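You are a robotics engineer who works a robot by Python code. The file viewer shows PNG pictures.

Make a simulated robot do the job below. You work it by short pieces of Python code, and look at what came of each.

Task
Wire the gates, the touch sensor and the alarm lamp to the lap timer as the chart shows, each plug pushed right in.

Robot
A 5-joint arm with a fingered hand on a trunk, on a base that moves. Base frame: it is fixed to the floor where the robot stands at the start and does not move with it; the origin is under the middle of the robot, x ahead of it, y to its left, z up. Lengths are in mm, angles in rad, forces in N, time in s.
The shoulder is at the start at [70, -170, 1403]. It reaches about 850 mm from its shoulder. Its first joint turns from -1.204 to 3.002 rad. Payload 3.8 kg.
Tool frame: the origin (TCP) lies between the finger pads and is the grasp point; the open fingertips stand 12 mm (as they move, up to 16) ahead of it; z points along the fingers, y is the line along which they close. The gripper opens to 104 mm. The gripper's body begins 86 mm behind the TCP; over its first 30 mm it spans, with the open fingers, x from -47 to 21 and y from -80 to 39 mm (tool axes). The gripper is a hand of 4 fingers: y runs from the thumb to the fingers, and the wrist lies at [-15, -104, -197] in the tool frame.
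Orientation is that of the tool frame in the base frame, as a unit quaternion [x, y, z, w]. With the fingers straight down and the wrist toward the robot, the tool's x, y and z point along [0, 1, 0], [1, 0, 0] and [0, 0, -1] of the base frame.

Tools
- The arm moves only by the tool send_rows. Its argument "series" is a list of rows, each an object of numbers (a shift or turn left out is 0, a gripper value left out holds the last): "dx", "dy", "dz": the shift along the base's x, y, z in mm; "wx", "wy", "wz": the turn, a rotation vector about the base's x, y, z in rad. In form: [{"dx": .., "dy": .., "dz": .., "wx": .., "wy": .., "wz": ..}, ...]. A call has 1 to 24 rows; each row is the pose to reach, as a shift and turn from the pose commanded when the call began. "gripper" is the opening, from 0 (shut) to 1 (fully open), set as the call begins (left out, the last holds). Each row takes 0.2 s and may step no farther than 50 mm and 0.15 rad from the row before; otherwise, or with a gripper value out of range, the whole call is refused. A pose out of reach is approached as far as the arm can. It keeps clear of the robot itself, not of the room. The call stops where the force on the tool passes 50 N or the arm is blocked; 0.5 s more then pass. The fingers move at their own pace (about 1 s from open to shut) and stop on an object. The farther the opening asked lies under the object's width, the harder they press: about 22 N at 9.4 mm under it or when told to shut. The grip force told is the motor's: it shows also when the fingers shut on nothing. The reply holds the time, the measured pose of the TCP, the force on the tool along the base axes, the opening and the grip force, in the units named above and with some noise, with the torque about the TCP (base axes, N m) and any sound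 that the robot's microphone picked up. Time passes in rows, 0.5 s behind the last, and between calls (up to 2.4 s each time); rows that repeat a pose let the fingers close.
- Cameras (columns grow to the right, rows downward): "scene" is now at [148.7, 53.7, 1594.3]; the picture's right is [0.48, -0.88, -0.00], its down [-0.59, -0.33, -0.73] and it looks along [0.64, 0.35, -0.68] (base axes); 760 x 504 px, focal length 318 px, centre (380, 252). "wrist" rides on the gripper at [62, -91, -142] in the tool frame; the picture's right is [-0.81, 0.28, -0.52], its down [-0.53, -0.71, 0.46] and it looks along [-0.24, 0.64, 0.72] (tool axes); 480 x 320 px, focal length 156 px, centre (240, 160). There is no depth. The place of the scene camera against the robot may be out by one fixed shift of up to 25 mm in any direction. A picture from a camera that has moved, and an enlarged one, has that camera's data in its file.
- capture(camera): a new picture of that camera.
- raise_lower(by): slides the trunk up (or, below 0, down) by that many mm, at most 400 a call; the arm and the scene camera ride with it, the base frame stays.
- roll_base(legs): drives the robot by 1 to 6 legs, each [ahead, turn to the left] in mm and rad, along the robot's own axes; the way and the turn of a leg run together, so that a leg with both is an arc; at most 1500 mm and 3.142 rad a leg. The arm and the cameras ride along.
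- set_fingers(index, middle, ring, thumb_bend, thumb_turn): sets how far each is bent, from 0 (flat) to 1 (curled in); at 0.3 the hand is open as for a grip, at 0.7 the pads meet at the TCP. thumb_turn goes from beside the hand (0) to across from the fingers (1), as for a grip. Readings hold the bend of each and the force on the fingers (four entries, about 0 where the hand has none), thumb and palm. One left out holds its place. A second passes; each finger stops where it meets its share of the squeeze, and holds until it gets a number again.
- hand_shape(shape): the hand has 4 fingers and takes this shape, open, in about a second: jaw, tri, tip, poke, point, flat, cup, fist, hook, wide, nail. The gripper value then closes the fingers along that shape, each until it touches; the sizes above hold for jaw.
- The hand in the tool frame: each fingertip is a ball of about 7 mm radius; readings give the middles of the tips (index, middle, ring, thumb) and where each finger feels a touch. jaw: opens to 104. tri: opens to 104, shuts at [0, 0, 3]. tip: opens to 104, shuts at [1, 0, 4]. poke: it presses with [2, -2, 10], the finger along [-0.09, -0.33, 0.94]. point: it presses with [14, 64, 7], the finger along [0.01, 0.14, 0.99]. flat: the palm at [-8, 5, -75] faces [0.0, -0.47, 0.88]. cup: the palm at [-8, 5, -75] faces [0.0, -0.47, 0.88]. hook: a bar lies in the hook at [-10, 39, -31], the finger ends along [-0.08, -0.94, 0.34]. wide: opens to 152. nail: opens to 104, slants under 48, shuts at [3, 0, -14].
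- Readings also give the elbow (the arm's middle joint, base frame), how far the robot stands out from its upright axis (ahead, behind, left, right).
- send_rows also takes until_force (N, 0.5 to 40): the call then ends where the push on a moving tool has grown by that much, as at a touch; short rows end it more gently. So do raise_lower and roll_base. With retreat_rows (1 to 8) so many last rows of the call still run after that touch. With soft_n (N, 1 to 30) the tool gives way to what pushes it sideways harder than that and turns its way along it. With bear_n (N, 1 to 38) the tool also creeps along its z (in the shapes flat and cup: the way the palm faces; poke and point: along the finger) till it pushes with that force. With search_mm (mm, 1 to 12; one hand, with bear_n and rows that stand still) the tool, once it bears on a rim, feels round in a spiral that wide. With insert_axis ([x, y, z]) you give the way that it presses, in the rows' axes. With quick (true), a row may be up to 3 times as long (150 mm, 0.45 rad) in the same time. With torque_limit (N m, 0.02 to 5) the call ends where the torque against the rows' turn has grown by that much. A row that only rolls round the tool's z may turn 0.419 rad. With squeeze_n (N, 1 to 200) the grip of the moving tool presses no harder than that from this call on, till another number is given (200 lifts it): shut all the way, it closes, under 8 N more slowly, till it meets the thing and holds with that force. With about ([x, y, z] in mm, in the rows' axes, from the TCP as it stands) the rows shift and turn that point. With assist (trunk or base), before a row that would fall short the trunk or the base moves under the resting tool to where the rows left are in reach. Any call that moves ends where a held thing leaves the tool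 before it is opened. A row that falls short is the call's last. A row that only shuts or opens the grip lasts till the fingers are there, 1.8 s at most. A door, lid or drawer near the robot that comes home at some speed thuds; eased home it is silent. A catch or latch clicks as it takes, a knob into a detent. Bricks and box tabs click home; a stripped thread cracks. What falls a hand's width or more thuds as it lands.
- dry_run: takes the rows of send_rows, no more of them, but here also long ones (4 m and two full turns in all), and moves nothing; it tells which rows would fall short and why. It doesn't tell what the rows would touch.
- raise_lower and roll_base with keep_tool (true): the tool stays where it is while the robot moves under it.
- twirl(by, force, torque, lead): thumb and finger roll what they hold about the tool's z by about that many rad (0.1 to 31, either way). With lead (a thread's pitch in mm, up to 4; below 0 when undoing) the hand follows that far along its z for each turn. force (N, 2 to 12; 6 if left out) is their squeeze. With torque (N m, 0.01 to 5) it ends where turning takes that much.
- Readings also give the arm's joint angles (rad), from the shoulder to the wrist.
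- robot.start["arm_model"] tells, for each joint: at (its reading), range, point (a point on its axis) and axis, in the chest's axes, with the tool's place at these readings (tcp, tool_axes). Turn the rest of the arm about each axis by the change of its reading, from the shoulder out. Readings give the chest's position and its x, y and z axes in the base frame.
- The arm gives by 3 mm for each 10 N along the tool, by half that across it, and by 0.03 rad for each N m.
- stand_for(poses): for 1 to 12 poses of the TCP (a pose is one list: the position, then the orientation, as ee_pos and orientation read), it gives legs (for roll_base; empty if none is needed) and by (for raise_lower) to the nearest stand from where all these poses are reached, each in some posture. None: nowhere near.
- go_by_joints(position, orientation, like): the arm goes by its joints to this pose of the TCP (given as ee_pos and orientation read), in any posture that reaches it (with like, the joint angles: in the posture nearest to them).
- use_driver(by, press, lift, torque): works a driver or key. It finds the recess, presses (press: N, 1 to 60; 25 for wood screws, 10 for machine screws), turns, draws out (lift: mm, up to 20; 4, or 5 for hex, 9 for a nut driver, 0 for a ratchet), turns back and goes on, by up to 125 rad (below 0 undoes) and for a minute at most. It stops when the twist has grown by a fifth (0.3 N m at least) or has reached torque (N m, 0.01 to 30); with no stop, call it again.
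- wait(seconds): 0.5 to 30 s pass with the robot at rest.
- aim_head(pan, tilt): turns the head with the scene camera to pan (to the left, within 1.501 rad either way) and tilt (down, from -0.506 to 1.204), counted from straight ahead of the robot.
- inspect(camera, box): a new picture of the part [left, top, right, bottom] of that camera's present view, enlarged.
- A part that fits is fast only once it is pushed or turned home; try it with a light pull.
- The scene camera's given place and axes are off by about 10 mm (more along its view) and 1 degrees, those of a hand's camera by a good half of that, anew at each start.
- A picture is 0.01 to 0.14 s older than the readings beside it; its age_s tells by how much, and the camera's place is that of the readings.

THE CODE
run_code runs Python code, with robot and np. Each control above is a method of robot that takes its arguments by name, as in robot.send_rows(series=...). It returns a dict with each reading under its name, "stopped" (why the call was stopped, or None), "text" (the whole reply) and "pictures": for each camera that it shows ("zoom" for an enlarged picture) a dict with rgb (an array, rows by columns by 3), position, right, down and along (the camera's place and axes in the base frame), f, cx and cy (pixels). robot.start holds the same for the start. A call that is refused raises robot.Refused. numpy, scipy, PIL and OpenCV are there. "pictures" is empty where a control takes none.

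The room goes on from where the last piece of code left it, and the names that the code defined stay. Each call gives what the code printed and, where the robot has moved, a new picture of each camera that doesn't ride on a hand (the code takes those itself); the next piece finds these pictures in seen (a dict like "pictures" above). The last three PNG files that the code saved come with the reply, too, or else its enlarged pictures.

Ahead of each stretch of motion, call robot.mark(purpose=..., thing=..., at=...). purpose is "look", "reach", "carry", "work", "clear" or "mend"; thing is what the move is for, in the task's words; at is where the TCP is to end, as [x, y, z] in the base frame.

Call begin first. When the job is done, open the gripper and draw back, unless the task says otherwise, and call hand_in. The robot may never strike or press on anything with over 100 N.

Request:
begin()

```text
The code runs in /workdir/runs/start0.
t: 0.0
ee_pos: [454.0, -417.8, 1027.7]
orientation: [0.707, 0.707, 0.0, 0.001]
wrist_force: [0.1, 0.2, 0.2]
wrist_torque: [0.0, 0.02, -0.03]
width: 103.5
grip_force: 0.1
shape: jaw
bend: [0.3, 0.3, 0.3, 0.3, 0.97]
finger forces: [0.1, 0.1, 0.0, 0.1, 0.0, 0.0]
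fingertips: [[5.6, 57.8, 3.7], [-11.1, 59.3, 4.0], [-27.5, 59.3, -0.9], [-0.4, -59.6, 2.2]]
joint angles: [-0.925, 1.988, 0.0, 1.859, 0.0, -0.288, 1.988]
elbow: [197.4, -478.5, 1462.6]
trunk travel left (down, up): [-856.0, 84.0]
robot x, y, heading: [-1.4, 2.1, -0.001]
stands out: [530.0, 272.0, 309.0, 552.0]
chest position: [-1.2, -0.5, 1402.7]
chest axes: [[1.0, 0.0, 0.0], [0.0, 1.0, 0.0003], [0.0, -0.0003, 1.0]]
head pan, tilt: [0.503, 0.745]
at 0 s; pictures: scene
```

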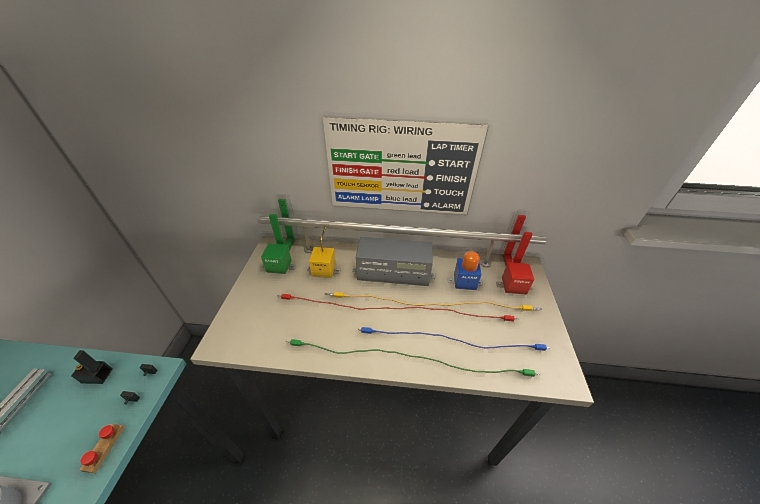

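```python
import json
print({k:(v if k not in('pictures','text') else None) for k,v in robot.start.items()})
p=robot.start['pictures']['scene']
print({k:v for k,v in p.items() if k!='rgb'})
r=robot.inspect(camera='scene',box=[310,105,500,225])
r=robot.inspect(camera='scene',box=[345,225,445,295])
r=robot.inspect(camera='scene',box=[245,190,565,400])
print(r['text'])
```

```text
{'stopped': None, 'text': None, 't': 0.0, 'ee_pos': [454.0, -417.8, 1027.7], 'orientation': [0.707, 0.707, 0.0, 0.001], 'wrist_force': [0.1, 0.2, 0.2], 'wrist_torque': [0.0, 0.02, -0.03], 'width': 103.5, 'grip_force': 0.1, 'shape': 'jaw', 'bend': [0.3, 0.3, 0.3, 0.3, 0.97], 'finger forces': [0.1, 0.1, 0.0, 0.1, 0.0, 0.0], 'fingertips': [[5.6, 57.8, 3.7], [-11.1, 59.3, 4.0], [-27.5, 59.3, -0.9], [-0.4, -59.6, 2.2]], 'joint angles': [-0.925, 1.988, 0.0, 1.859, 0.0, -0.288, 1.988], 'elbow': [197.4, -478.5, 1462.6], 'trunk travel left (down, up)': [-856.0, 84.0], 'robot x, y, heading': [-1.4, 2.1, -0.001], 'stands out': [530.0, 272.0, 309.0, 552.0], 'chest position': [-1.2, -0.5, 1402.7], 'chest axes': [[1.0, 0.0, 0.0], [0.0, 1.0, 0.0003], [0.0, -0.0003, 1.0]], 'head pan, tilt': [0.503, 0.745], 'pictures': None, 'arm_model': {'at': [-0.92502, 1.98723, 0.0, 1.85808, 0.0, -0.28728, 1.98741], 'range': [[-1.15192, 2.96706], [-0.40143, 2.56563], [0.0, 0.0], [0.03491, 2.51327], [0.0, 0.0], [-2.00713, 2.00713], [-3.00197, 3.00197]], 'point': [[69.9, -100.0, 0.1], [69.9, -169.2, 0.1], [102.8, -262.3, 24.9], [197.5, -479.7, 59.2], [255.8, -482.2, -16.3], [349.4, -432.3, -177.3], [382.5, -432.3, -221.2]], 'axis': [[0.0, -1.0, 0.0003], [-0.6019, 0.0002, 0.7986], [0.0, 0.0, 0.0], [0.7303, 0.4047, 0.5503], [0.0, 0.0, 0.0], [0.7303, 0.4047, 0.5503], [0.6019, -0.0003, -0.7986]], 'slides': [False, False, False, False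, False, False, False], 'tcp': [453.8, -417.3, -374.5], 'tool_axes': [[0.0001, 1.0, -0.0003], [1.0, -0.0001, 0.0001], [0.0001, -0.0003, -1.0]]}}
{'position': array([ 148.7,   53.7, 1594.3]), 'right': array([ 4.814e-01, -8.765e-01, -3.000e-04]), 'down': array([-0.595 , -0.3266, -0.7344]), 'along': array([ 0.6436,  0.3537, -0.6787]), 'f': 317.8, 'cx': 380.0, 'cy': 252.0, 'age_s': 0.023}
2.38 times; it has an f, cx and cy of its own
at 0 s; pictures: 002_zoom.png, 003_zoom.png, 004_zoom.png
```

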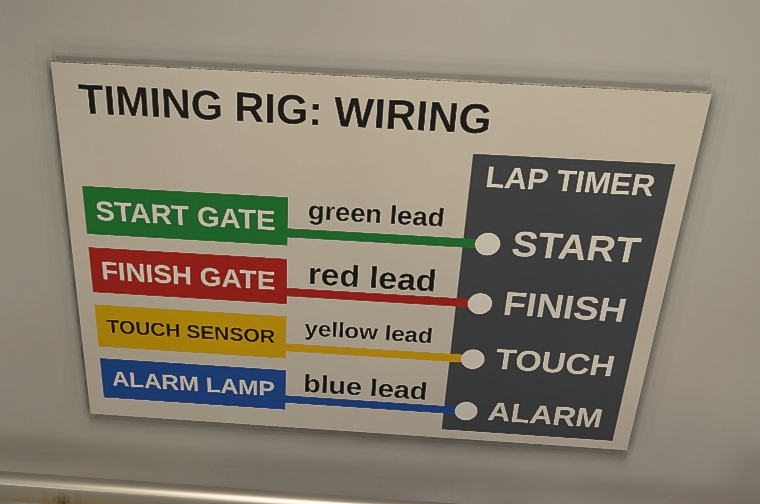

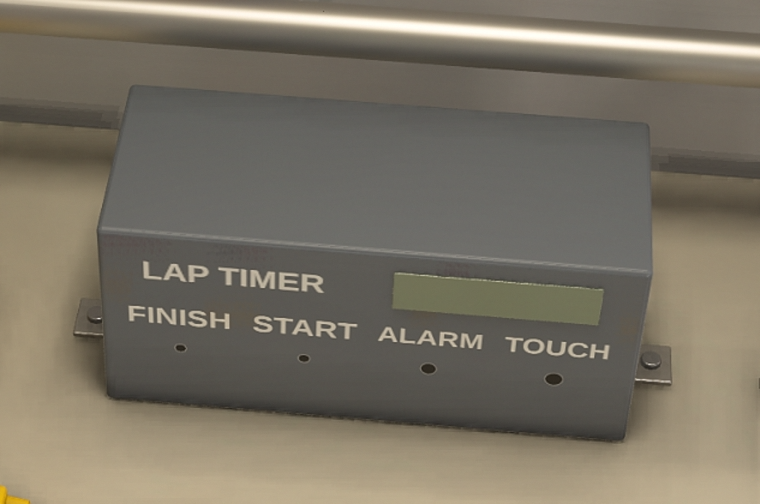

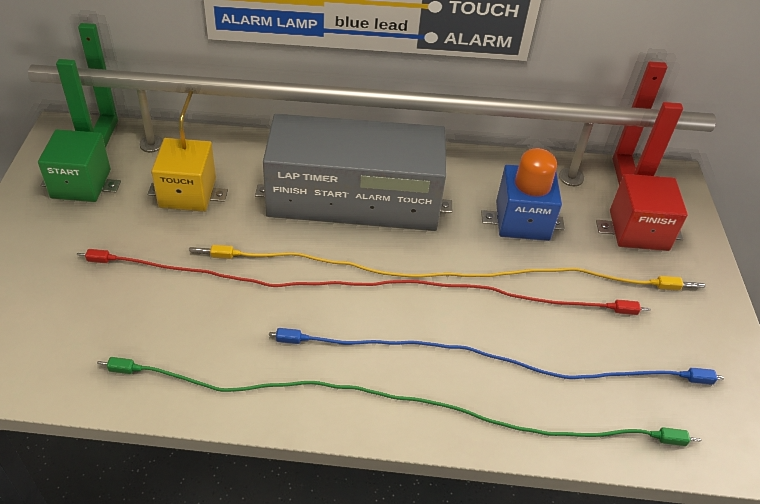

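```python
from PIL import Image
def zoom(box,cam='scene'):
    r=robot.inspect(camera=cam,box=box); return r['pictures']['zoom']
ims=[]
for c in [(287,296),(336,294),(367,330),(296,343),(531,308),(510,318),(541,347),(529,372)]:
    z=zoom([c[0]-21,c[1]-14,c[0]+21,c[1]+14]); ims.append(Image.fromarray(z['rgb']).resize((380,252)))
W=Image.new('RGB',(380*4,252*2))
for i,im in enumerate(ims): W.paste(im,((i%4)*380,(i//4)*252))
W.save('plugs.png')
ims=[]
for c in [(276,260),(322,262),(467,272),(518,277)]:
    z=zoom([c[0]-33,c[1]-22,c[0]+33,c[1]+22]); ims.append(Image.fromarray(z['rgb']))
W=Image.new('RGB',(760*2,504*2))
for i,im in enumerate(ims): W.paste(im,((i%2)*760,(i//2)*504))
W.save('boxes.png')
r=robot.capture(camera='wrist'); Image.fromarray(r['pictures']['wrist']['rgb']).resize((960,640)).save('w.png')
print({k:v for k,v in r['pictures']['wrist'].items() if k!='rgb'})
```

```text
{'position': array([ 365.4, -355.7, 1168.6]), 'right': array([ 0.2741, -0.8109,  0.5169]), 'down': array([-0.7144, -0.5315, -0.4551]), 'along': array([ 0.6438, -0.2445, -0.725 ]), 'f': 156.2, 'cx': 240.0, 'cy': 160.0, 'age_s': 0.026}
at 0 s; pictures: plugs.png, boxes.png, w.png
```

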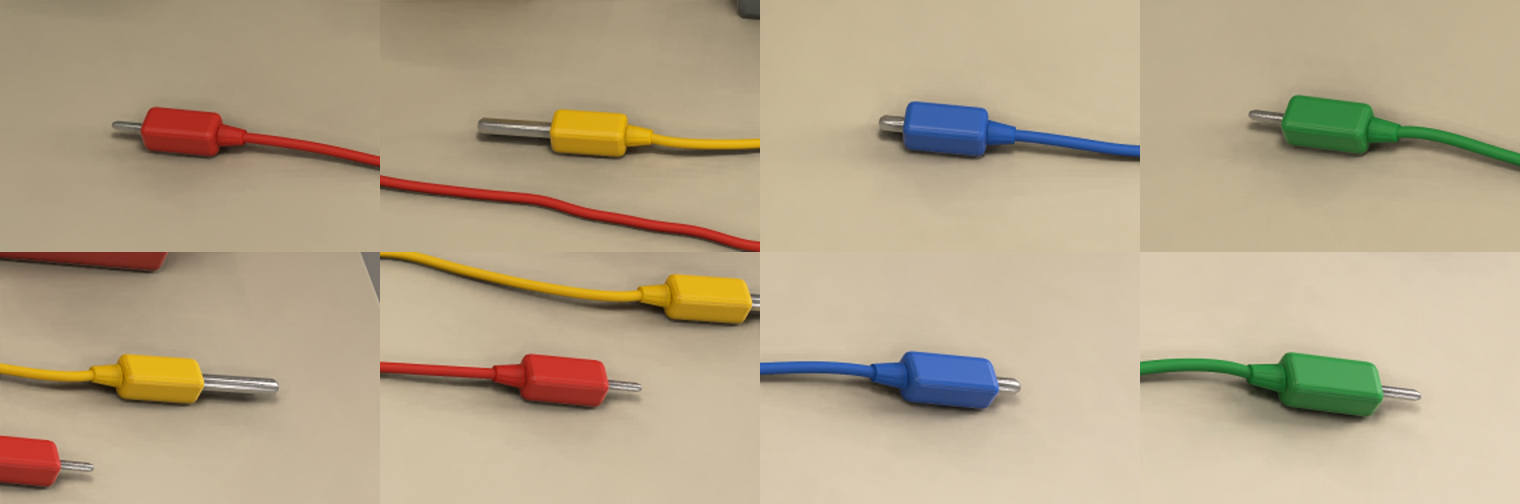

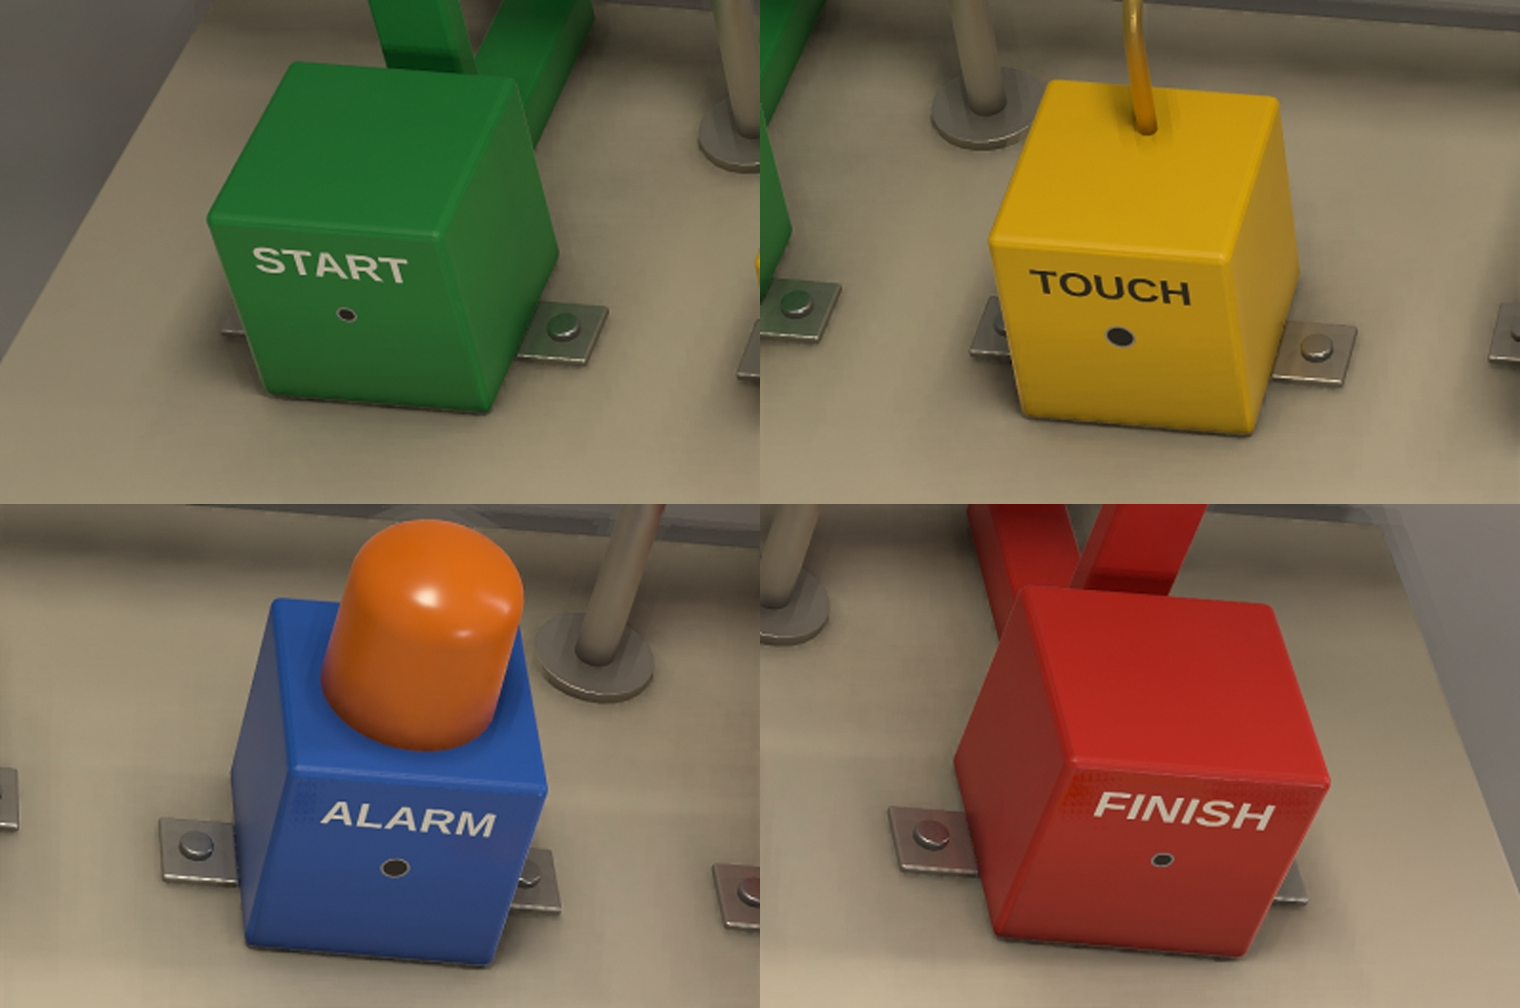

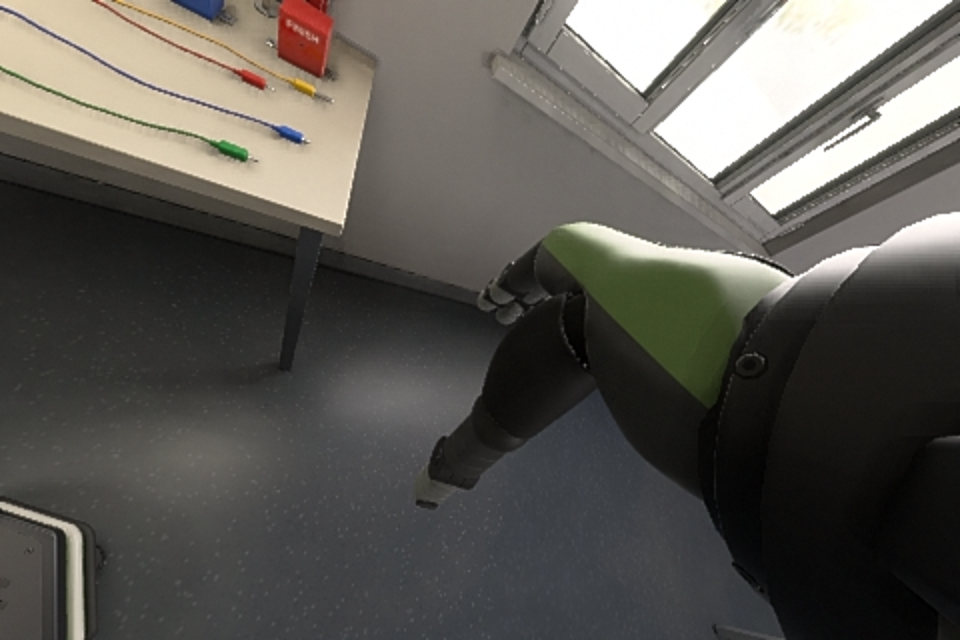

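```python
import cv2
from scipy.spatial.transform import Rotation as Rot
from scipy.optimize import least_squares
np.set_printoptions(precision=3,suppress=True,linewidth=160)
def ray(p,u,v):
    d=np.array(p['along'])+np.array(p['right'])*(u-p['cx'])/p['f']+np.array(p['down'])*(v-p['cy'])/p['f']
    return np.array(p['position'],float),d/np.linalg.norm(d)
def onz(p,u,v,z):
    o,d=ray(p,u,v); return o+d*(z-o[2])/d[2]
def proj(p,X):
    q=np.array(X,float)-np.array(p['position'])
    w=q@np.array(p['along'])
    return np.stack([p['cx']+p['f']*(q@np.array(p['right']))/w,p['cy']+p['f']*(q@np.array(p['down']))/w],-1)
def tri(rs):
    A=np.zeros((3,3));b=np.zeros(3)
    for o,d in rs:
        M=np.eye(3)-np.outer(d,d);A+=M;b+=M@o
    X=np.linalg.solve(A,b)
    return X,[np.linalg.norm(np.cross(X-o,d)) for o,d in rs]
S0=robot.start['pictures']['scene']; W0=r['pictures']['wrist']
zw=zoom([60,0,210,125],'wrist'); Image.fromarray(zw['rgb']).save('a.png')
print({k:v for k,v in zw.items() if k!='rgb'},zw['rgb'].shape)
zs=zoom([480,240,610,420]); Image.fromarray(zs['rgb']).save('b.png')
print({k:v for k,v in zs.items() if k!='rgb'},zs['rgb'].shape)
for a,b in [((529,372),(116,75)),((541,347),(145,67)),((510,318),(126,39)),((529,308),(152,44)),((593,402),(171,113))]:
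    print(tri([ray(S0,*a),ray(W0,*b)]))
```

```text
{'position': array([ 365.4, -355.7, 1168.6]), 'right': array([ 0.274, -0.811,  0.517]), 'down': array([-0.714, -0.531, -0.455]), 'along': array([ 0.644, -0.244, -0.725]), 'f': 399.8, 'cx': 508.8, 'cy': 409.6, 'age_s': 0.026} (320, 480, 3)
{'position': array([ 148.7,   53.7, 1594.3]), 'right': array([ 0.481, -0.876, -0.   ]), 'down': array([-0.595, -0.327, -0.734]), 'along': array([ 0.644,  0.354, -0.679]), 'f': 889.9, 'cx': -82.0, 'cy': 33.6, 'age_s': 0.023} (504, 760, 3)
(array([671.517, -92.636, 827.802]), [np.float64(5.118588085754215), np.float64(5.118588085754097)])
(array([ 756.704, -107.755,  830.566]), [np.float64(3.8997852533278072), np.float64(3.8997852533276727)])
(array([811.122, -14.08 , 830.24 ]), [np.float64(2.7736469062729476), np.float64(2.773646906272544)])
(array([870.215, -54.797, 832.253]), [np.float64(0.5880785841567663), np.float64(0.5880785841566976)])
(array([ 669.464, -240.072,  824.392]), [np.float64(5.340233188784629), np.float64(5.340233188784509)])
at 0 s; pictures: a.png, b.png
```

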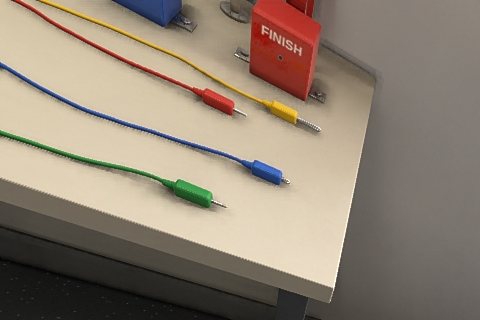

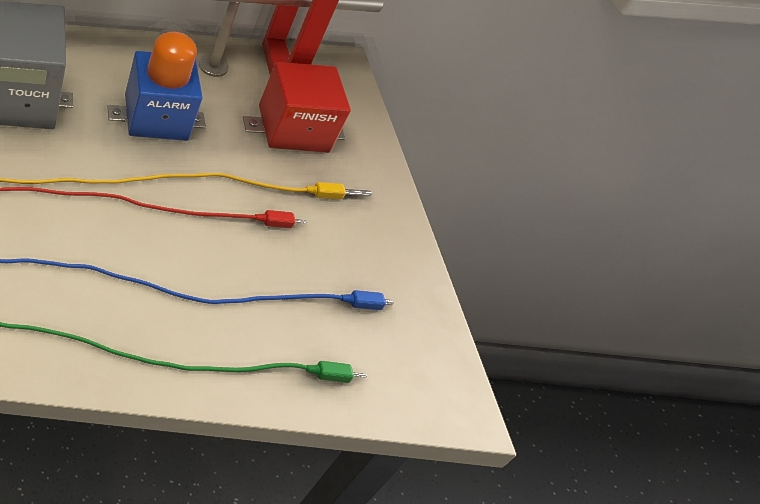

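```python
ZT=820
for n,uv in dict(FL=(192,358),FR=(593,402),BR=(539,255),BL=(258,243),teal=(186,360),teal2=(104,503),teal3=(0,339)).items(): print(n,onz(S0,*uv,ZT))
a=onz(S0,192,358,ZT);b=onz(S0,593,402,ZT)
ey=(a-b)/np.linalg.norm(a-b); ex=np.cross(ey,[0,0,1]); print(ex,np.arctan2(ex[1],ex[0]),np.linalg.norm(a-b))
O=(a+b)/2
def T(X): q=X-O; return np.array([q@ex,q@ey,q[2]])
for n,uv in dict(redL=(287,296.5),yelL=(337,294.5),bluL=(366.5,330.3),grnL=(296,343),yelR=(528.5,308),redR=(509.5,318.3),bluR=(541,347),grnR=(528.5,372.5)).items():
    X=onz(S0,*uv,ZT+8); print(n,X,T(X))
# box bottom front corners
def px(c,u,v): return (c[0]-33+u*66/760,c[1]-22+v*44/504)
for n,c,uvs in [('start',(276,260),[(268,397),(491,413)]),('touch',(322,262),[(1023-760,418),(1253-760,435)]),('alarm',(467,272),[(247,948-504),(494,966-504)]),('finish',(518,277),[(996-760,937-504),(1243-760,958-504)])]:
    print(n,[T(onz(S0,*px(c,*uv),ZT)) for uv in uvs])
print('timer',T(onz(S0,356.3,277.5,ZT)),T(onz(S0,429,285.5,ZT)))
print('origin',T(np.array([0,0,0.])), O)
print('floor legs',T(onz(S0,492,464,0)),T(onz(S0,278,437,0)),T(onz(S0,238,462,0)))
```

```text
FL [283.157 693.676 820.   ]
FR [ 666.201 -239.182  820.   ]
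BR [1140.97   -45.556  820.   ]
BL [708.597 877.017 820.   ]
teal [271.782 702.584 820.   ]
teal2 [ -1.682 580.964 820.   ]
teal3 [  65.136 1209.213  820.   ]
[ 0.925  0.38  -0.   ] 0.3896226316103504 1008.4378369418283
redL [559.98  607.223 828.   ] [223.238 319.097   8.   ]
yelL [640.804 476.485 828.   ] [248.345 167.458   8.   ]
bluL [573.514 330.458 828.   ] [130.631  57.935   8.   ]
grnL [446.96  477.711 828.   ] [ 69.495 242.221   8.   ]
yelR [872.763 -53.831 828.   ] [ 261.484 -411.219    8.   ]
redR [807.797 -12.243 828.   ] [ 217.184 -348.072    8.   ]
bluR [ 753.985 -106.636  828.   ] [ 131.551 -414.95     8.   ]
grnR [663.36  -90.149 828.   ] [  53.981 -365.276    8.   ]
start [array([320.821, 425.265,   0.   ]), array([321.881, 358.592,   0.   ])]
touch [array([320.891, 268.665,   0.   ]), array([321.78 , 201.404,   0.   ])]
alarm [array([ 320.303, -200.951,    0.   ]), array([ 321.32 , -268.222,    0.   ])]
finish [array([ 321.096, -356.643,   -0.   ]), array([ 321.006, -422.132,    0.   ])]
timer [332.938 121.5     0.   ] [ 324.693 -117.109   -0.   ]
origin [-525.42   -29.913 -820.   ] [474.679 227.247 820.   ]
floor legs [  68.239 -470.847 -820.   ] [  66.403  478.33  -820.   ] [ -47.177  615.901 -820.   ]
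at 0 s; pictures: none, as the robot has not moved
```

```python
AM=robot.start['arm_model']
JI=[0,1,3,5,6]
q_at=np.array(AM['at'])[JI]; RNG=np.array(AM['range'])[JI]; PT=np.array(AM['point'])[JI]; AX=np.array(AM['axis'])[JI]; AX/=np.linalg.norm(AX,axis=1)[:,None]
TCP0=np.array(AM['tcp']); R0=np.array(AM['tool_axes']).T
R0=Rot.from_matrix(R0).as_matrix()
def rodr(a,t):
    K=np.array([[0,-a[2],a[1]],[a[2],0,-a[0]],[-a[1],a[0],0]]); return np.eye(3)+np.sin(t)*K+(1-np.cos(t))*K@K
def fk(q,full=False):
    R=np.eye(3);t=np.zeros(3);pts=[];axs=[]
    for i in range(5):
        pts.append(R@PT[i]+t);axs.append(R@AX[i])
        Ri=rodr(AX[i],q[i]-q_at[i]); t=t+R@(PT[i]-Ri@PT[i]); R=R@Ri
    if full: return R@TCP0+t,R@R0,np.array(pts),np.array(axs)
    return R@TCP0+t,R@R0
p,R,pts,axs=fk(np.zeros(5),True); print(p,'\n',R,'\n',pts,'\n',axs)
print('tool-frame wrist pts',[R0.T@(PT[i]-TCP0) for i in (3,4)],R0.T@AX[4])
for rows in ([{'dx':50}],[{'dy':200}],[{'wz':0.5}],[{'wz':-0.5}],[{'dz':-150}],[{'dx':50,'dy':400,'wz':1.57}],[{'dx':50,'dy':400,'wz':-1.57}]):
    d=robot.dry_run(series=rows); print(rows,d['text'])
print(d.keys())
```

```text
[  34.681 -154.474 -843.278] 
 [[-0.     0.799 -0.602]
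 [ 1.    -0.    -0.   ]
 [-0.    -0.602 -0.799]] 
 [[  69.9   -100.       0.1  ]
 [  69.917 -169.2      0.108]
 [  99.612 -169.366 -339.455]
 [  70.003 -169.436 -622.961]
 [  70.013 -169.469 -677.941]] 
 [[ 0. -1.  0.]
 [-1. -0. -0.]
 [ 0. -1.  0.]
 [ 0. -1.  0.]
 [-0. -0. -1.]]
tool-frame wrist pts [array([ -15.07 , -104.379, -197.206]), array([ -15.053,  -71.283, -153.303])] [-0.     0.602  0.799]
[{'dx': 50}] would fall short: row 1 (row 1: the arm can't take that pose from this posture; short by 48.0 mm and 0.0 rad; no clear posture reaches the last pose from here; with assist the robot looks for a place from which the rows are in reach)
fingertips at the last pose, as now bent (base frame): [[562.0, -412.0, 1025.0], [563.0, -429.0, 1024.0], [563.0, -446.0, 1028.0], [445.0, -418.0, 1026.0]]
[{'dy': 200}] would fall short: row 1 (row 1: the arm can't take that pose from this posture; short by 188.0 mm and 0.0 rad; no clear posture reaches the last pose from here; with assist the robot looks for a place from which the rows are in reach)
fingertips at the last pose, as now bent (base frame): [[512.0, -212.0, 1025.0], [513.0, -229.0, 1024.0], [513.0, -246.0, 1028.0], [395.0, -218.0, 1026.0]]
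[{'wz': 0.5}] would fall short: row 1 (row 1: the arm can't take that pose from this posture; short by 1.0 mm and 0.419 rad; no clear posture reaches the last pose from here; with assist the robot looks for a place from which the rows are in reach)
fingertips at the last pose, as now bent (base frame): [[502.0, -385.0, 1025.0], [511.0, -399.0, 1024.0], [519.0, -414.0, 1028.0], [402.0, -446.0, 1026.0]]
[{'wz': -0.5}] would fall short: row 1 (row 1: the arm can't take that pose from this posture; short by 2.0 mm and 0.436 rad; no clear posture reaches the last pose from here; it does with the tool turned by [0.227, -0.122, 0.0] rad about the base axes; with assist the robot looks for a place from which the rows are in reach)
fingertips at the last pose, as now bent (base frame): [[508.0, -440.0, 1025.0], [500.0, -456.0, 1024.0], [492.0, -470.0, 1028.0], [402.0, -389.0, 1026.0]]
[{'dz': -150}] would fall short: row 1 (row 1: the arm can't take that pose from this posture; short by 149.0 mm and 0.0 rad; the last pose is in reach with the trunk moved by -150.0 mm; with assist the robot looks for a place from which the rows are in reach)
fingertips at the last pose, as now bent (base frame): [[512.0, -412.0, 875.0], [513.0, -429.0, 874.0], [513.0, -446.0, 878.0], [395.0, -418.0, 876.0]]
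[{'dx': 50, 'dy': 400, 'wz': 1.57}] would fall short: row 1 (row 1: the arm can't take that pose from this posture; short by 399.0 mm and 1.553 rad; no clear posture reaches the last pose from here; with assist the robot looks for a place from which the rows are in reach)
fingertips at the last pose, as now bent (base frame): [[498.0, 40.0, 1025.0], [515.0, 41.0, 1024.0], [532.0, 41.0, 1028.0], [504.0, -77.0, 1026.0]]
[{'dx': 50, 'dy': 400, 'wz': -1.57}] would fall short: row 1 (row 1: the arm can't take that pose from this posture; short by 342.0 mm and 1.344 rad; no clear posture reaches the last pose from here; with assist the robot looks for a place from which the rows are in reach)
fingertips at the last pose, as now bent (base frame): [[510.0, -76.0, 1025.0], [493.0, -77.0, 1024.0], [476.0, -77.0, 1028.0], [504.0, 41.0, 1026.0]]
dict_keys(['stopped', 'text', 'would fall short', 'fingertips at the last pose, as now bent (base frame)', 'pictures'])
at 0 s; pictures: scene
```

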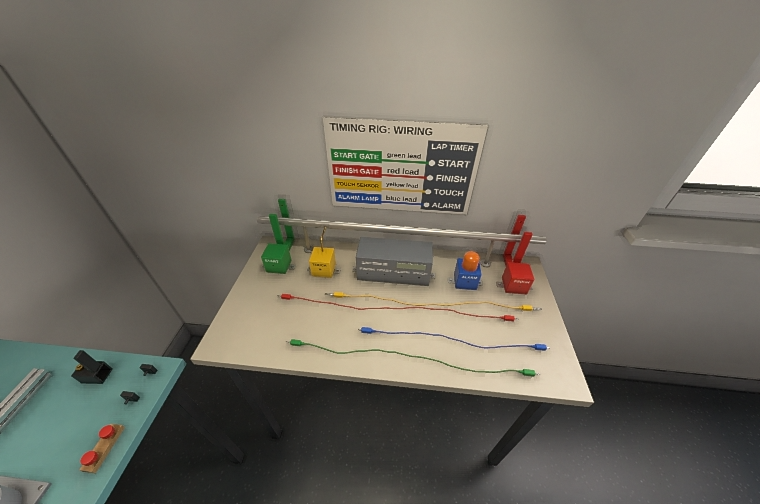

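```python
def short(d): return d['text'].split('\nfingertips')[0][:330]
for rows in ([{'dz':-2}],[{'dz':-5}],[{'dz':-10}],[{'dz':-20}],[{'dz':-40}],[{'dz':20}],[{'dx':2}],[{'dx':5}],[{'dx':10}],[{'dx':20}],[{'dy':10}],[{'dy':20}],[{'dy':40}],[{'wz':0.05}],[{'wz':0.1}],[{'wx':0.03}],[{'wy':0.03}],[{'wy':0.06}]):
    d=robot.dry_run(series=rows); print(rows,short(d))
def jac(q):
    p,R,pts,axs=fk(q,True)
    return np.vstack([np.cross(axs,p-pts).T,axs.T])
J=jac(q_at); U,s,Vt=np.linalg.svd(np.diag([1,1,1,100,100,100])@J); print(s,U[:,-1])
print(robot.dry_run.__doc__)
```

```text
[{'dz': -2}] every row is in reach
[{'dz': -5}] would fall short: row 1 (row 1: the arm can't take that pose from this posture; short by 4.0 mm and 0.0 rad; no clear posture reaches the last pose from here; it does with the tool turned by [0.192, 0.192, 0.0] rad about the base axes; with assist the robot looks for a place from which the rows are in reach)
[{'dz': -10}] would fall short: row 1 (row 1: the arm can't take that pose from this posture; short by 9.0 mm and 0.0 rad; no clear posture reaches the last pose from here; it does with the tool turned by [-0.262, 0.0, 0.0] rad about the base axes; with assist the robot looks for a place from which the rows are in reach)
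[{'dz': -20}] would fall short: row 1 (row 1: the arm can't take that pose from this posture; short by 19.0 mm and 0.0 rad; no clear posture reaches the last pose from here; with assist the robot looks for a place from which the rows are in reach)
[{'dz': -40}] would fall short: row 1 (row 1: the arm can't take that pose from this posture; short by 39.0 mm and 0.0 rad; no clear posture reaches the last pose from here; with assist the robot looks for a place from which the rows are in reach)
[{'dz': 20}] would fall short: row 1 (row 1: the arm can't take that pose from this posture; short by 20.0 mm and 0.0 rad; no clear posture reaches the last pose from here; with assist the robot looks for a place from which the rows are in reach)
[{'dx': 2}] every row is in reach
[{'dx': 5}] every row is in reach
[{'dx': 10}] would fall short: row 1 (row 1: the arm can't take that pose from this posture; short by 8.0 mm and 0.0 rad; no clear posture reaches the last pose from here; with assist the robot looks for a place from which the rows are in reach)
[{'dx': 20}] would fall short: row 1 (row 1: the arm can't take that pose from this posture; short by 18.0 mm and 0.0 rad; no clear posture reaches the last pose from here; it does with the tool turned by [-0.367, -0.367, 0.0] rad about the base axes; with assist the robot looks for a place from which the rows are in reach)
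[{'dy': 10}] every row is in reach
[{'dy': 20}] would fall short: row 1 (row 1: the arm can't take that pose from this posture; short by 10.0 mm and 0.0 rad; no clear posture reaches the last pose from here; with assist the robot looks for a place from which the rows are in reach)
[{'dy': 40}] would fall short: row 1 (row 1: the arm can't take that pose from this posture; short by 30.0 mm and 0.0 rad; no clear posture reaches the last pose from here; it does with the tool turned by [0.192, 0.192, 0.0] rad about the base axes; with assist the robot looks for a place from which the rows are in reach)
[{'wz': 0.05}] every row is in reach
[{'wz': 0.1}] every row is in reach
[{'wx': 0.03}] every row is in reach
[{'wy': 0.03}] every row is in reach
[{'wy': 0.06}] would fall short: row 1 (row 1: the arm can't take that pose from this posture; short by 1.0 mm and 0.052 rad; no clear posture reaches the last pose from here; with assist the robot looks for a place from which the rows are in reach)
[674.721 483.126 140.495  52.378  50.052] [ 0.333  0.104 -0.518  0.176 -0.742  0.17 ]
None
at 0 s; pictures: scene
```

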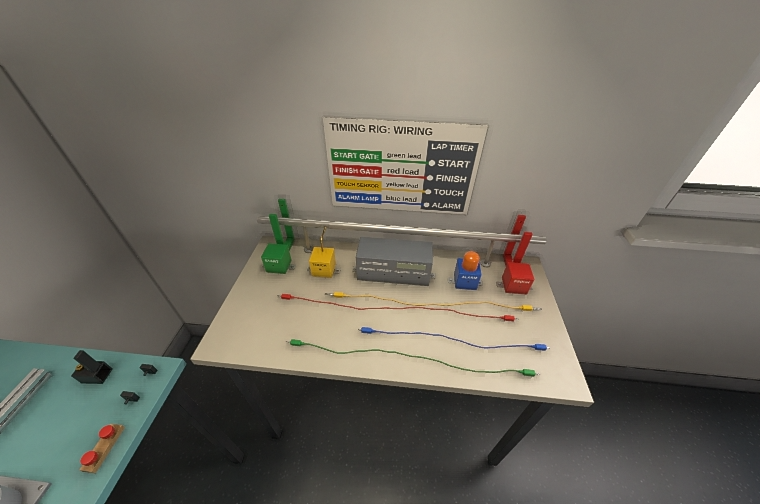

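```python
p00,R00,pts0,axs0=fk(np.zeros(5),True)
SH=np.array([69.91,-169.3,0.1]); EV=pts0[2]-SH; FV=pts0[3]-pts0[2]; EV[1]=0;FV[1]=0
WT=R0.T@(PT[3]-TCP0); RT=R0.T@AX[4]
L1=np.linalg.norm(EV);L2=np.linalg.norm(FV)
a1=np.arctan2(EV[0],-EV[2]);a2=np.arctan2(FV[0],-FV[2])
def wrap(a): return (a+np.pi)%(2*np.pi)-np.pi
def ikc(P,R,br=0):
    """P (...,3), R(...,3,3) in chest frame -> q(...,5), e"""
    w=P+R@WT-SH; r=R@RT; xt=R@R00[1]   # xt: image of +y at zero pose
    d2=(w**2).sum(-1); c=(d2-L1**2-L2**2)/(2*L1*L2)
    with np.errstate(invalid='ignore'):
        q3=np.arccos(c)+a1-a2
        vx=L1*np.sin(a1)+L2*np.sin(a2+q3); vz=-L1*np.cos(a1)-L2*np.cos(a2+q3)
        q1=np.arcsin(w[...,1]/vz)
    if br: q1=np.pi-q1
    q0=wrap(np.arctan2(w[...,0],-w[...,2])-np.arctan2(vx,-vz*np.cos(q1)))
    s0,c0,s1,c1=np.sin(q0),np.cos(q0),np.sin(q1),np.cos(q1)
    n=np.stack([-s1*s0,-c1,s1*c0],-1); u=np.stack([c1*s0,-s1,-c1*c0],-1); m=np.stack([c0,0*c0,s0],-1)
    e=np.arcsin((r*n).sum(-1))
    th=np.arctan2((r*m).sum(-1),(r*u).sum(-1)); q5=wrap(th-q3)
    rr=np.cos(th)[...,None]*u+np.sin(th)[...,None]*m
    q6=np.arctan2((np.cross(-n,xt)*rr).sum(-1),(-n*xt).sum(-1))
    return np.stack([q0,q1,q3,q5,q6],-1),e
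print(ikc(TCP0,R0,1),q_at)
qq=np.array([0.5,0.3,1.0,-0.8,1.2]);print(ikc(*fk(qq)))
def Rz(a): return rodr(np.array([0,0,1.]),a)
def toolR(psi,al,rho=0,s=1):
    """pin direction yaw psi; al: fingers lean toward pin; rho: roll about the pin"""
    a=np.array([np.cos(psi),np.sin(psi),0]);dn=np.array([0,0,-1.])
    z=np.cos(al)*dn+np.sin(al)*a; x=s*(np.cos(al)*a-np.sin(al)*dn); y=np.cross(z,x)
    return rodr(a,rho)@np.stack([x,y,z],1)
import matplotlib; matplotlib.use('Agg'); import matplotlib.pyplot as plt
fig,axx=plt.subplots(3,4,figsize=(18,13))
X,Y=np.meshgrid(np.arange(0,850,10.),np.arange(-800,500,10.))
for i,(nm,psi,zz) in enumerate([('Lpick',np.pi/2,8),('Rpick',-np.pi/2,8),('ins',0,40)]):
  for j,h in enumerate([-0.3,0,0.35,0.7]):
    ax=axx[i,j]
    for hz,col in [(660,'r'),(560,'g'),(460,'b'),(360,'k')]:
      for br in (0,1):
        P=np.stack([X,Y,0*X+zz-hz],-1)@Rz(h); R=Rz(h).T@toolR(psi,0.2)
        q,e=ikc(P,R,br); ok=((q>RNG[:,0]+.03)&(q<RNG[:,1]-.03)).all(-1)
        if ok.any(): ax.contour(-Y,X,np.where(ok,e,np.nan),[-0.15,0,0.15],colors=col,linewidths=[.4,2,.4],linestyles='solid' if br==0 else 'dashed')
    ax.set_title(f'{nm} h={h}');ax.set_aspect(1);ax.grid()
plt.tight_layout();plt.savefig('map.png',dpi=80)
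```

```text
(array([-0.924,  1.987,  1.858, -0.288,  1.987]), np.float64(-0.0007041075790055523)) [-0.925  1.987  1.858 -0.287  1.987]
(array([ 0.5,  0.3,  1. , -0.8,  1.2]), np.float64(0.00013724679670165814))
Traceback (most recent call last):
  File "code7", line 32, in <module>
    import matplotlib; matplotlib.use('Agg'); import matplotlib.pyplot as plt
    ^^^^^^^^^^^^^^^^^
ModuleNotFoundError: No module named 'matplotlib'
at 0 s; pictures: none, as the robot has not moved
```

```python
X,Y=np.meshgrid(np.arange(850,0,-2.5),np.arange(500,-800,-2.5),indexing='ij')
def reachmap(cases,hs,fn):
  rowsI=[]
  for nm,R_,zz in cases:
    row=[]
    for h in hs:
        im=np.full(X.shape+(3,),255,np.uint8)
        for hz,col in [(660,(255,0,0)),(560,(0,160,0)),(460,(0,0,255)),(360,(0,0,0))]:
          for br in (0,1):
            P=np.stack([X,Y,0*X+zz-hz],-1)@Rz(h); R=Rz(h).T@R_
            q,e=ikc(P,R,br); ok=((q>RNG[:,0]+.03)&(q<RNG[:,1]-.03)).all(-1)
            m=ok&(abs(e)<0.02)
            if br: m&=((X+Y)%20<10)
            im[m]=col
        im[(X%200==0)|(Y%200==0)]=(200,200,200); im[:,0]=0; im[0]=0
        im[Y==0]=(255,0,255)
        cv2.putText(im,f'{nm} h={h}',(5,20),0,0.6,(0,0,0),2); row.append(im)
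    rowsI.append(np.hstack(row))
  Image.fromarray(np.vstack(rowsI)).save(fn)
reachmap([('Lpick',toolR(np.pi/2,.2),8),('Rpick',toolR(-np.pi/2,.2),8),('ins',toolR(0,.2),40),('ins rho',toolR(0,.2,0.3),40)],[-0.35,0,0.35,0.7],'map.png')
```

```text
at 0 s; pictures: none, as the robot has not moved
```

View /workdir/runs/start0/map.png

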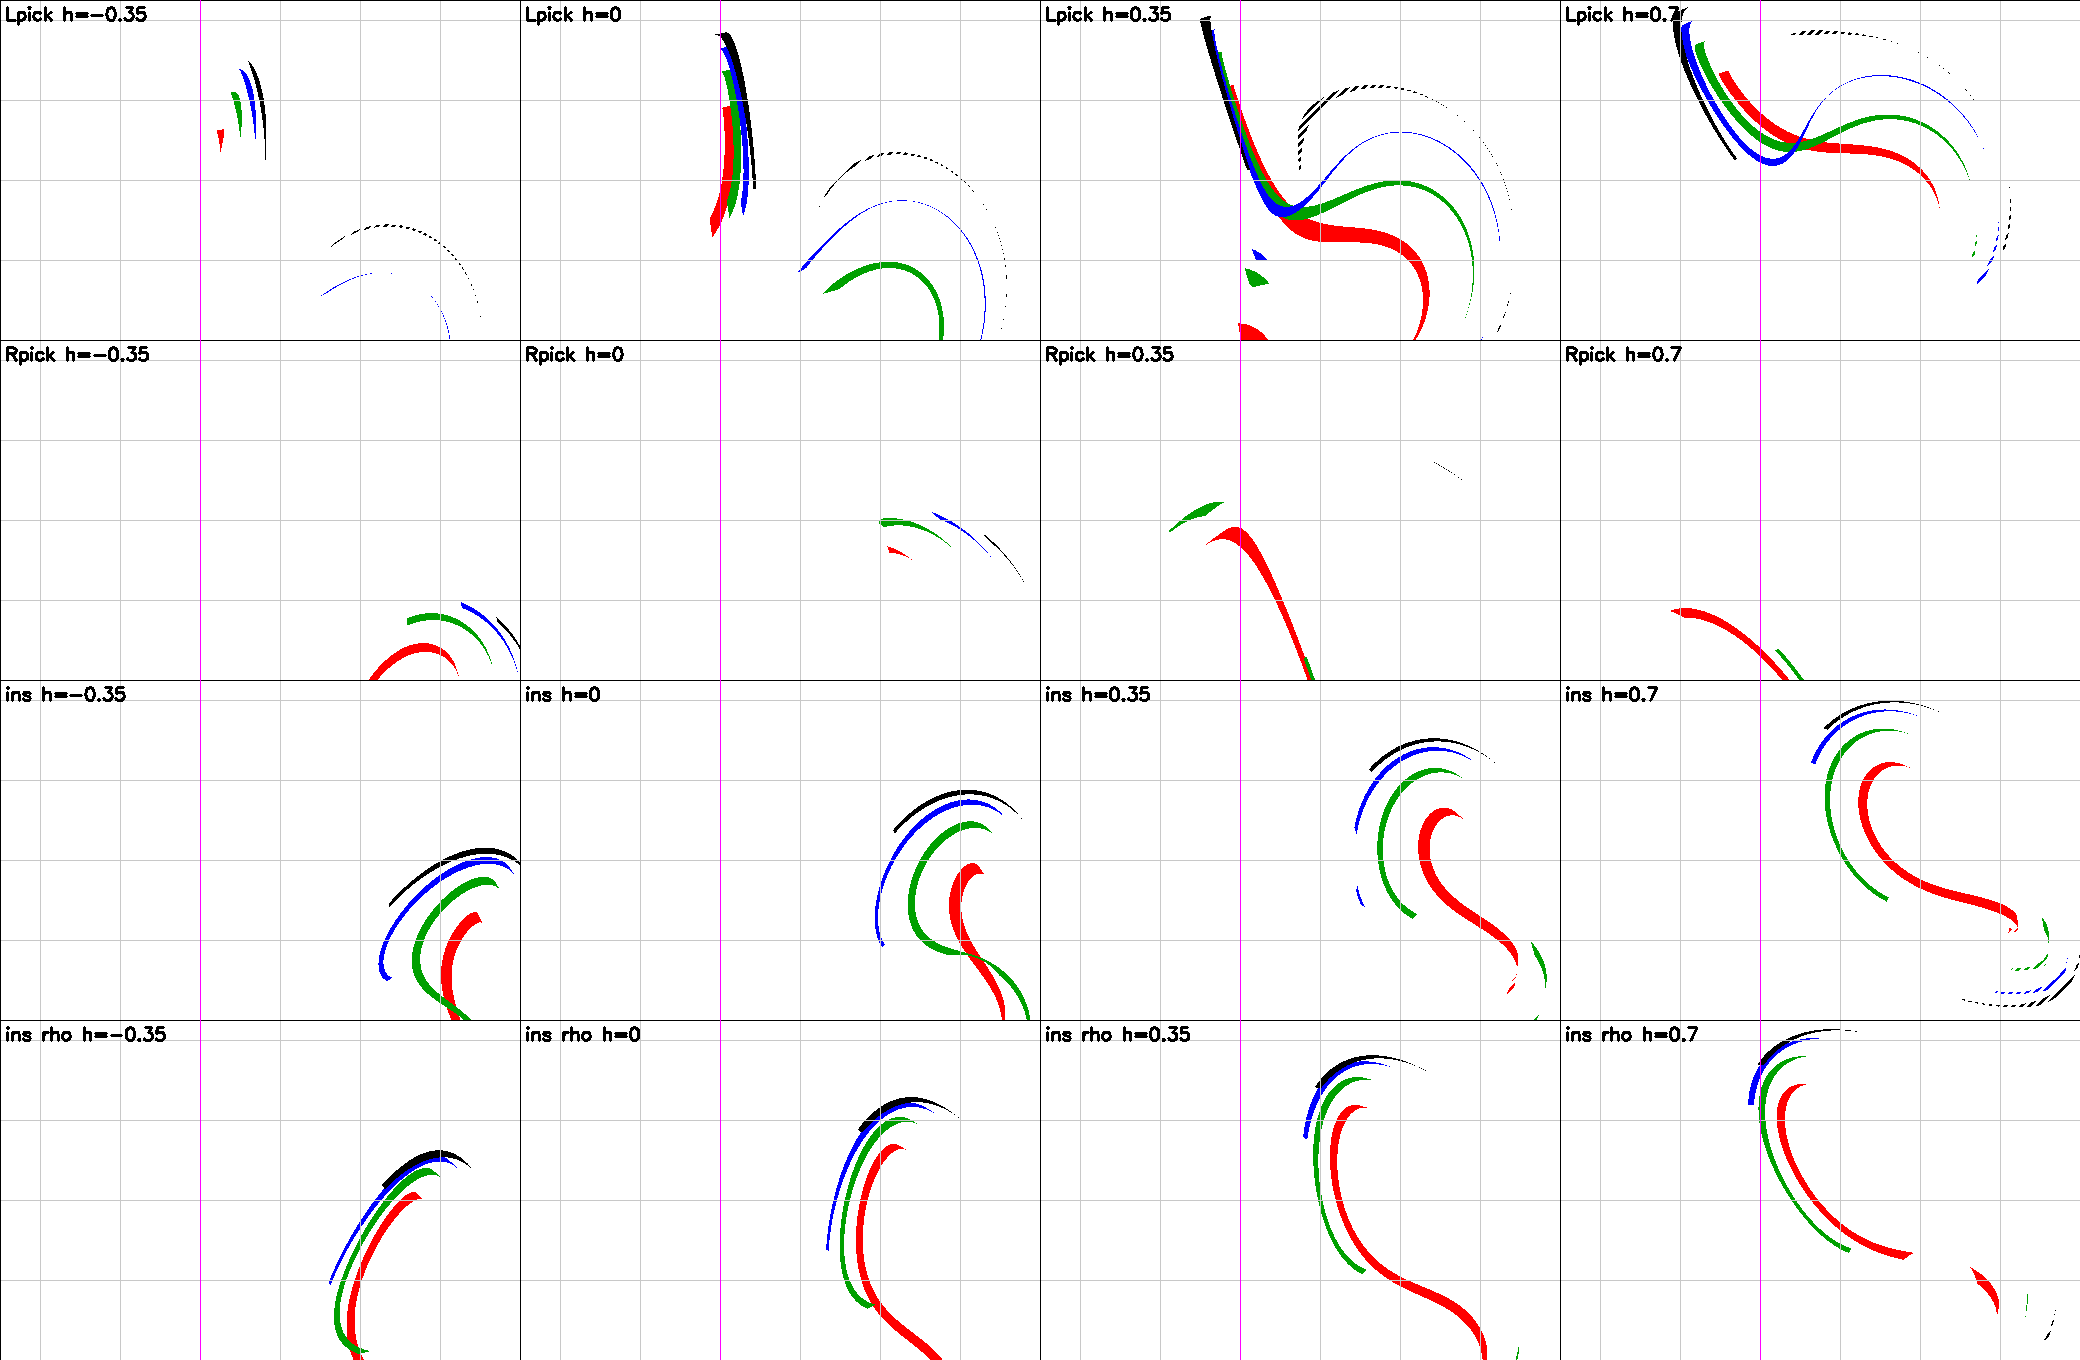

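```python
PL=dict(redL=(223,319,1),yelL=(248,167,1),bluL=(131,58,1),grnL=(69,242,1),yelR=(261,-411,-1),redR=(217,-348,-1),bluR=(131,-415,-1),grnR=(54,-365,-1))
SK=dict(redL=(325,88),yelL=(321,235),bluL=(325,-28),grnL=(321,392),yelR=(325,-85),redR=(321,-389),bluR=(321,-235),grnR=(325,30))
BX,BY=np.meshgrid(np.arange(200,-700,-10.),np.arange(400,-1100,-10.),indexing='ij')
def dist_rect(x,y,x0,x1,y0,y1): return np.hypot(np.maximum(0,np.maximum(x0-x,x-x1)),np.maximum(0,np.maximum(y0-y,y-y1)))
free=(dist_rect(BX,BY,0,520,-504,504)>230)&(dist_rect(BX,BY,-900,0,508,1200)>330)
HZ=np.arange(660,299,-20.)
def feas(Pt,R_,h,mar=0.08):
    P=np.stack(np.broadcast_arrays((Pt[0]-BX)[...,None],(Pt[1]-BY)[...,None],Pt[2]-HZ),-1)@Rz(h)
    q,e=ikc(P,Rz(h).T@R_,0); ok=((q>RNG[:,0]+mar)&(q<RNG[:,1]-mar)).all(-1)&(q[...,2]>0.35)&(q[...,1]<1.35)
    z=(ok[...,1:]&ok[...,:-1]&(e[...,1:]*e[...,:-1]<=0))|(ok[...,1:]&(abs(e[...,1:])<0.01))
    return z.any(-1), (z&(q[...,1:,4]>0)).any(-1),(z&(q[...,1:,4]<0)).any(-1)
import time
t0=time.time();rowsI=[]
hs=[-0.2,0,0.2,0.4,0.6,0.8,1.0,1.3]
for nm in ['yelL','grnL','yelR','redR','grnR']:
    row=[]
    for h in hs:
        im=np.full(BX.shape+(3,),255,np.uint8); im[~free]=210
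        A=np.zeros(BX.shape,bool);B=A.copy();C=A.copy();An=A.copy()
        for al in (0.,0.12,0.25):
            a,ap,an=feas((PL[nm][0],PL[nm][1],8),toolR(PL[nm][2]*np.pi/2,al),h); b=np.zeros(BX.shape,bool)
            for rho in (0,0.2,0.4): b|=feas((SK[nm][0]-20,SK[nm][1],40),toolR(0,al,rho),h)[0]
            A|=a;B|=b;C|=a&b;An|=an
        im[B]=(150,150,255);im[A]=(255,150,150);im[An]=(255,200,0);im[C]=(0,150,0); im[~free]=(im[~free]*0.8).astype(np.uint8)
        im[(BX%200==0)|(BY%200==0)]//=np.array([2,2,2],np.uint8); im[:,0]=0
        im=cv2.resize(im,None,fx=1.7,fy=1.7,interpolation=0);cv2.putText(im,f'{nm} {h}',(5,15),0,0.5,(0,0,0),1);row.append(im)
    rowsI.append(np.hstack(row))
Image.fromarray(np.vstack(rowsI)).save('map.png');print(time.time()-t0)
```

```text
138.6452567577362
at 0 s; pictures: none, as the robot has not moved
```

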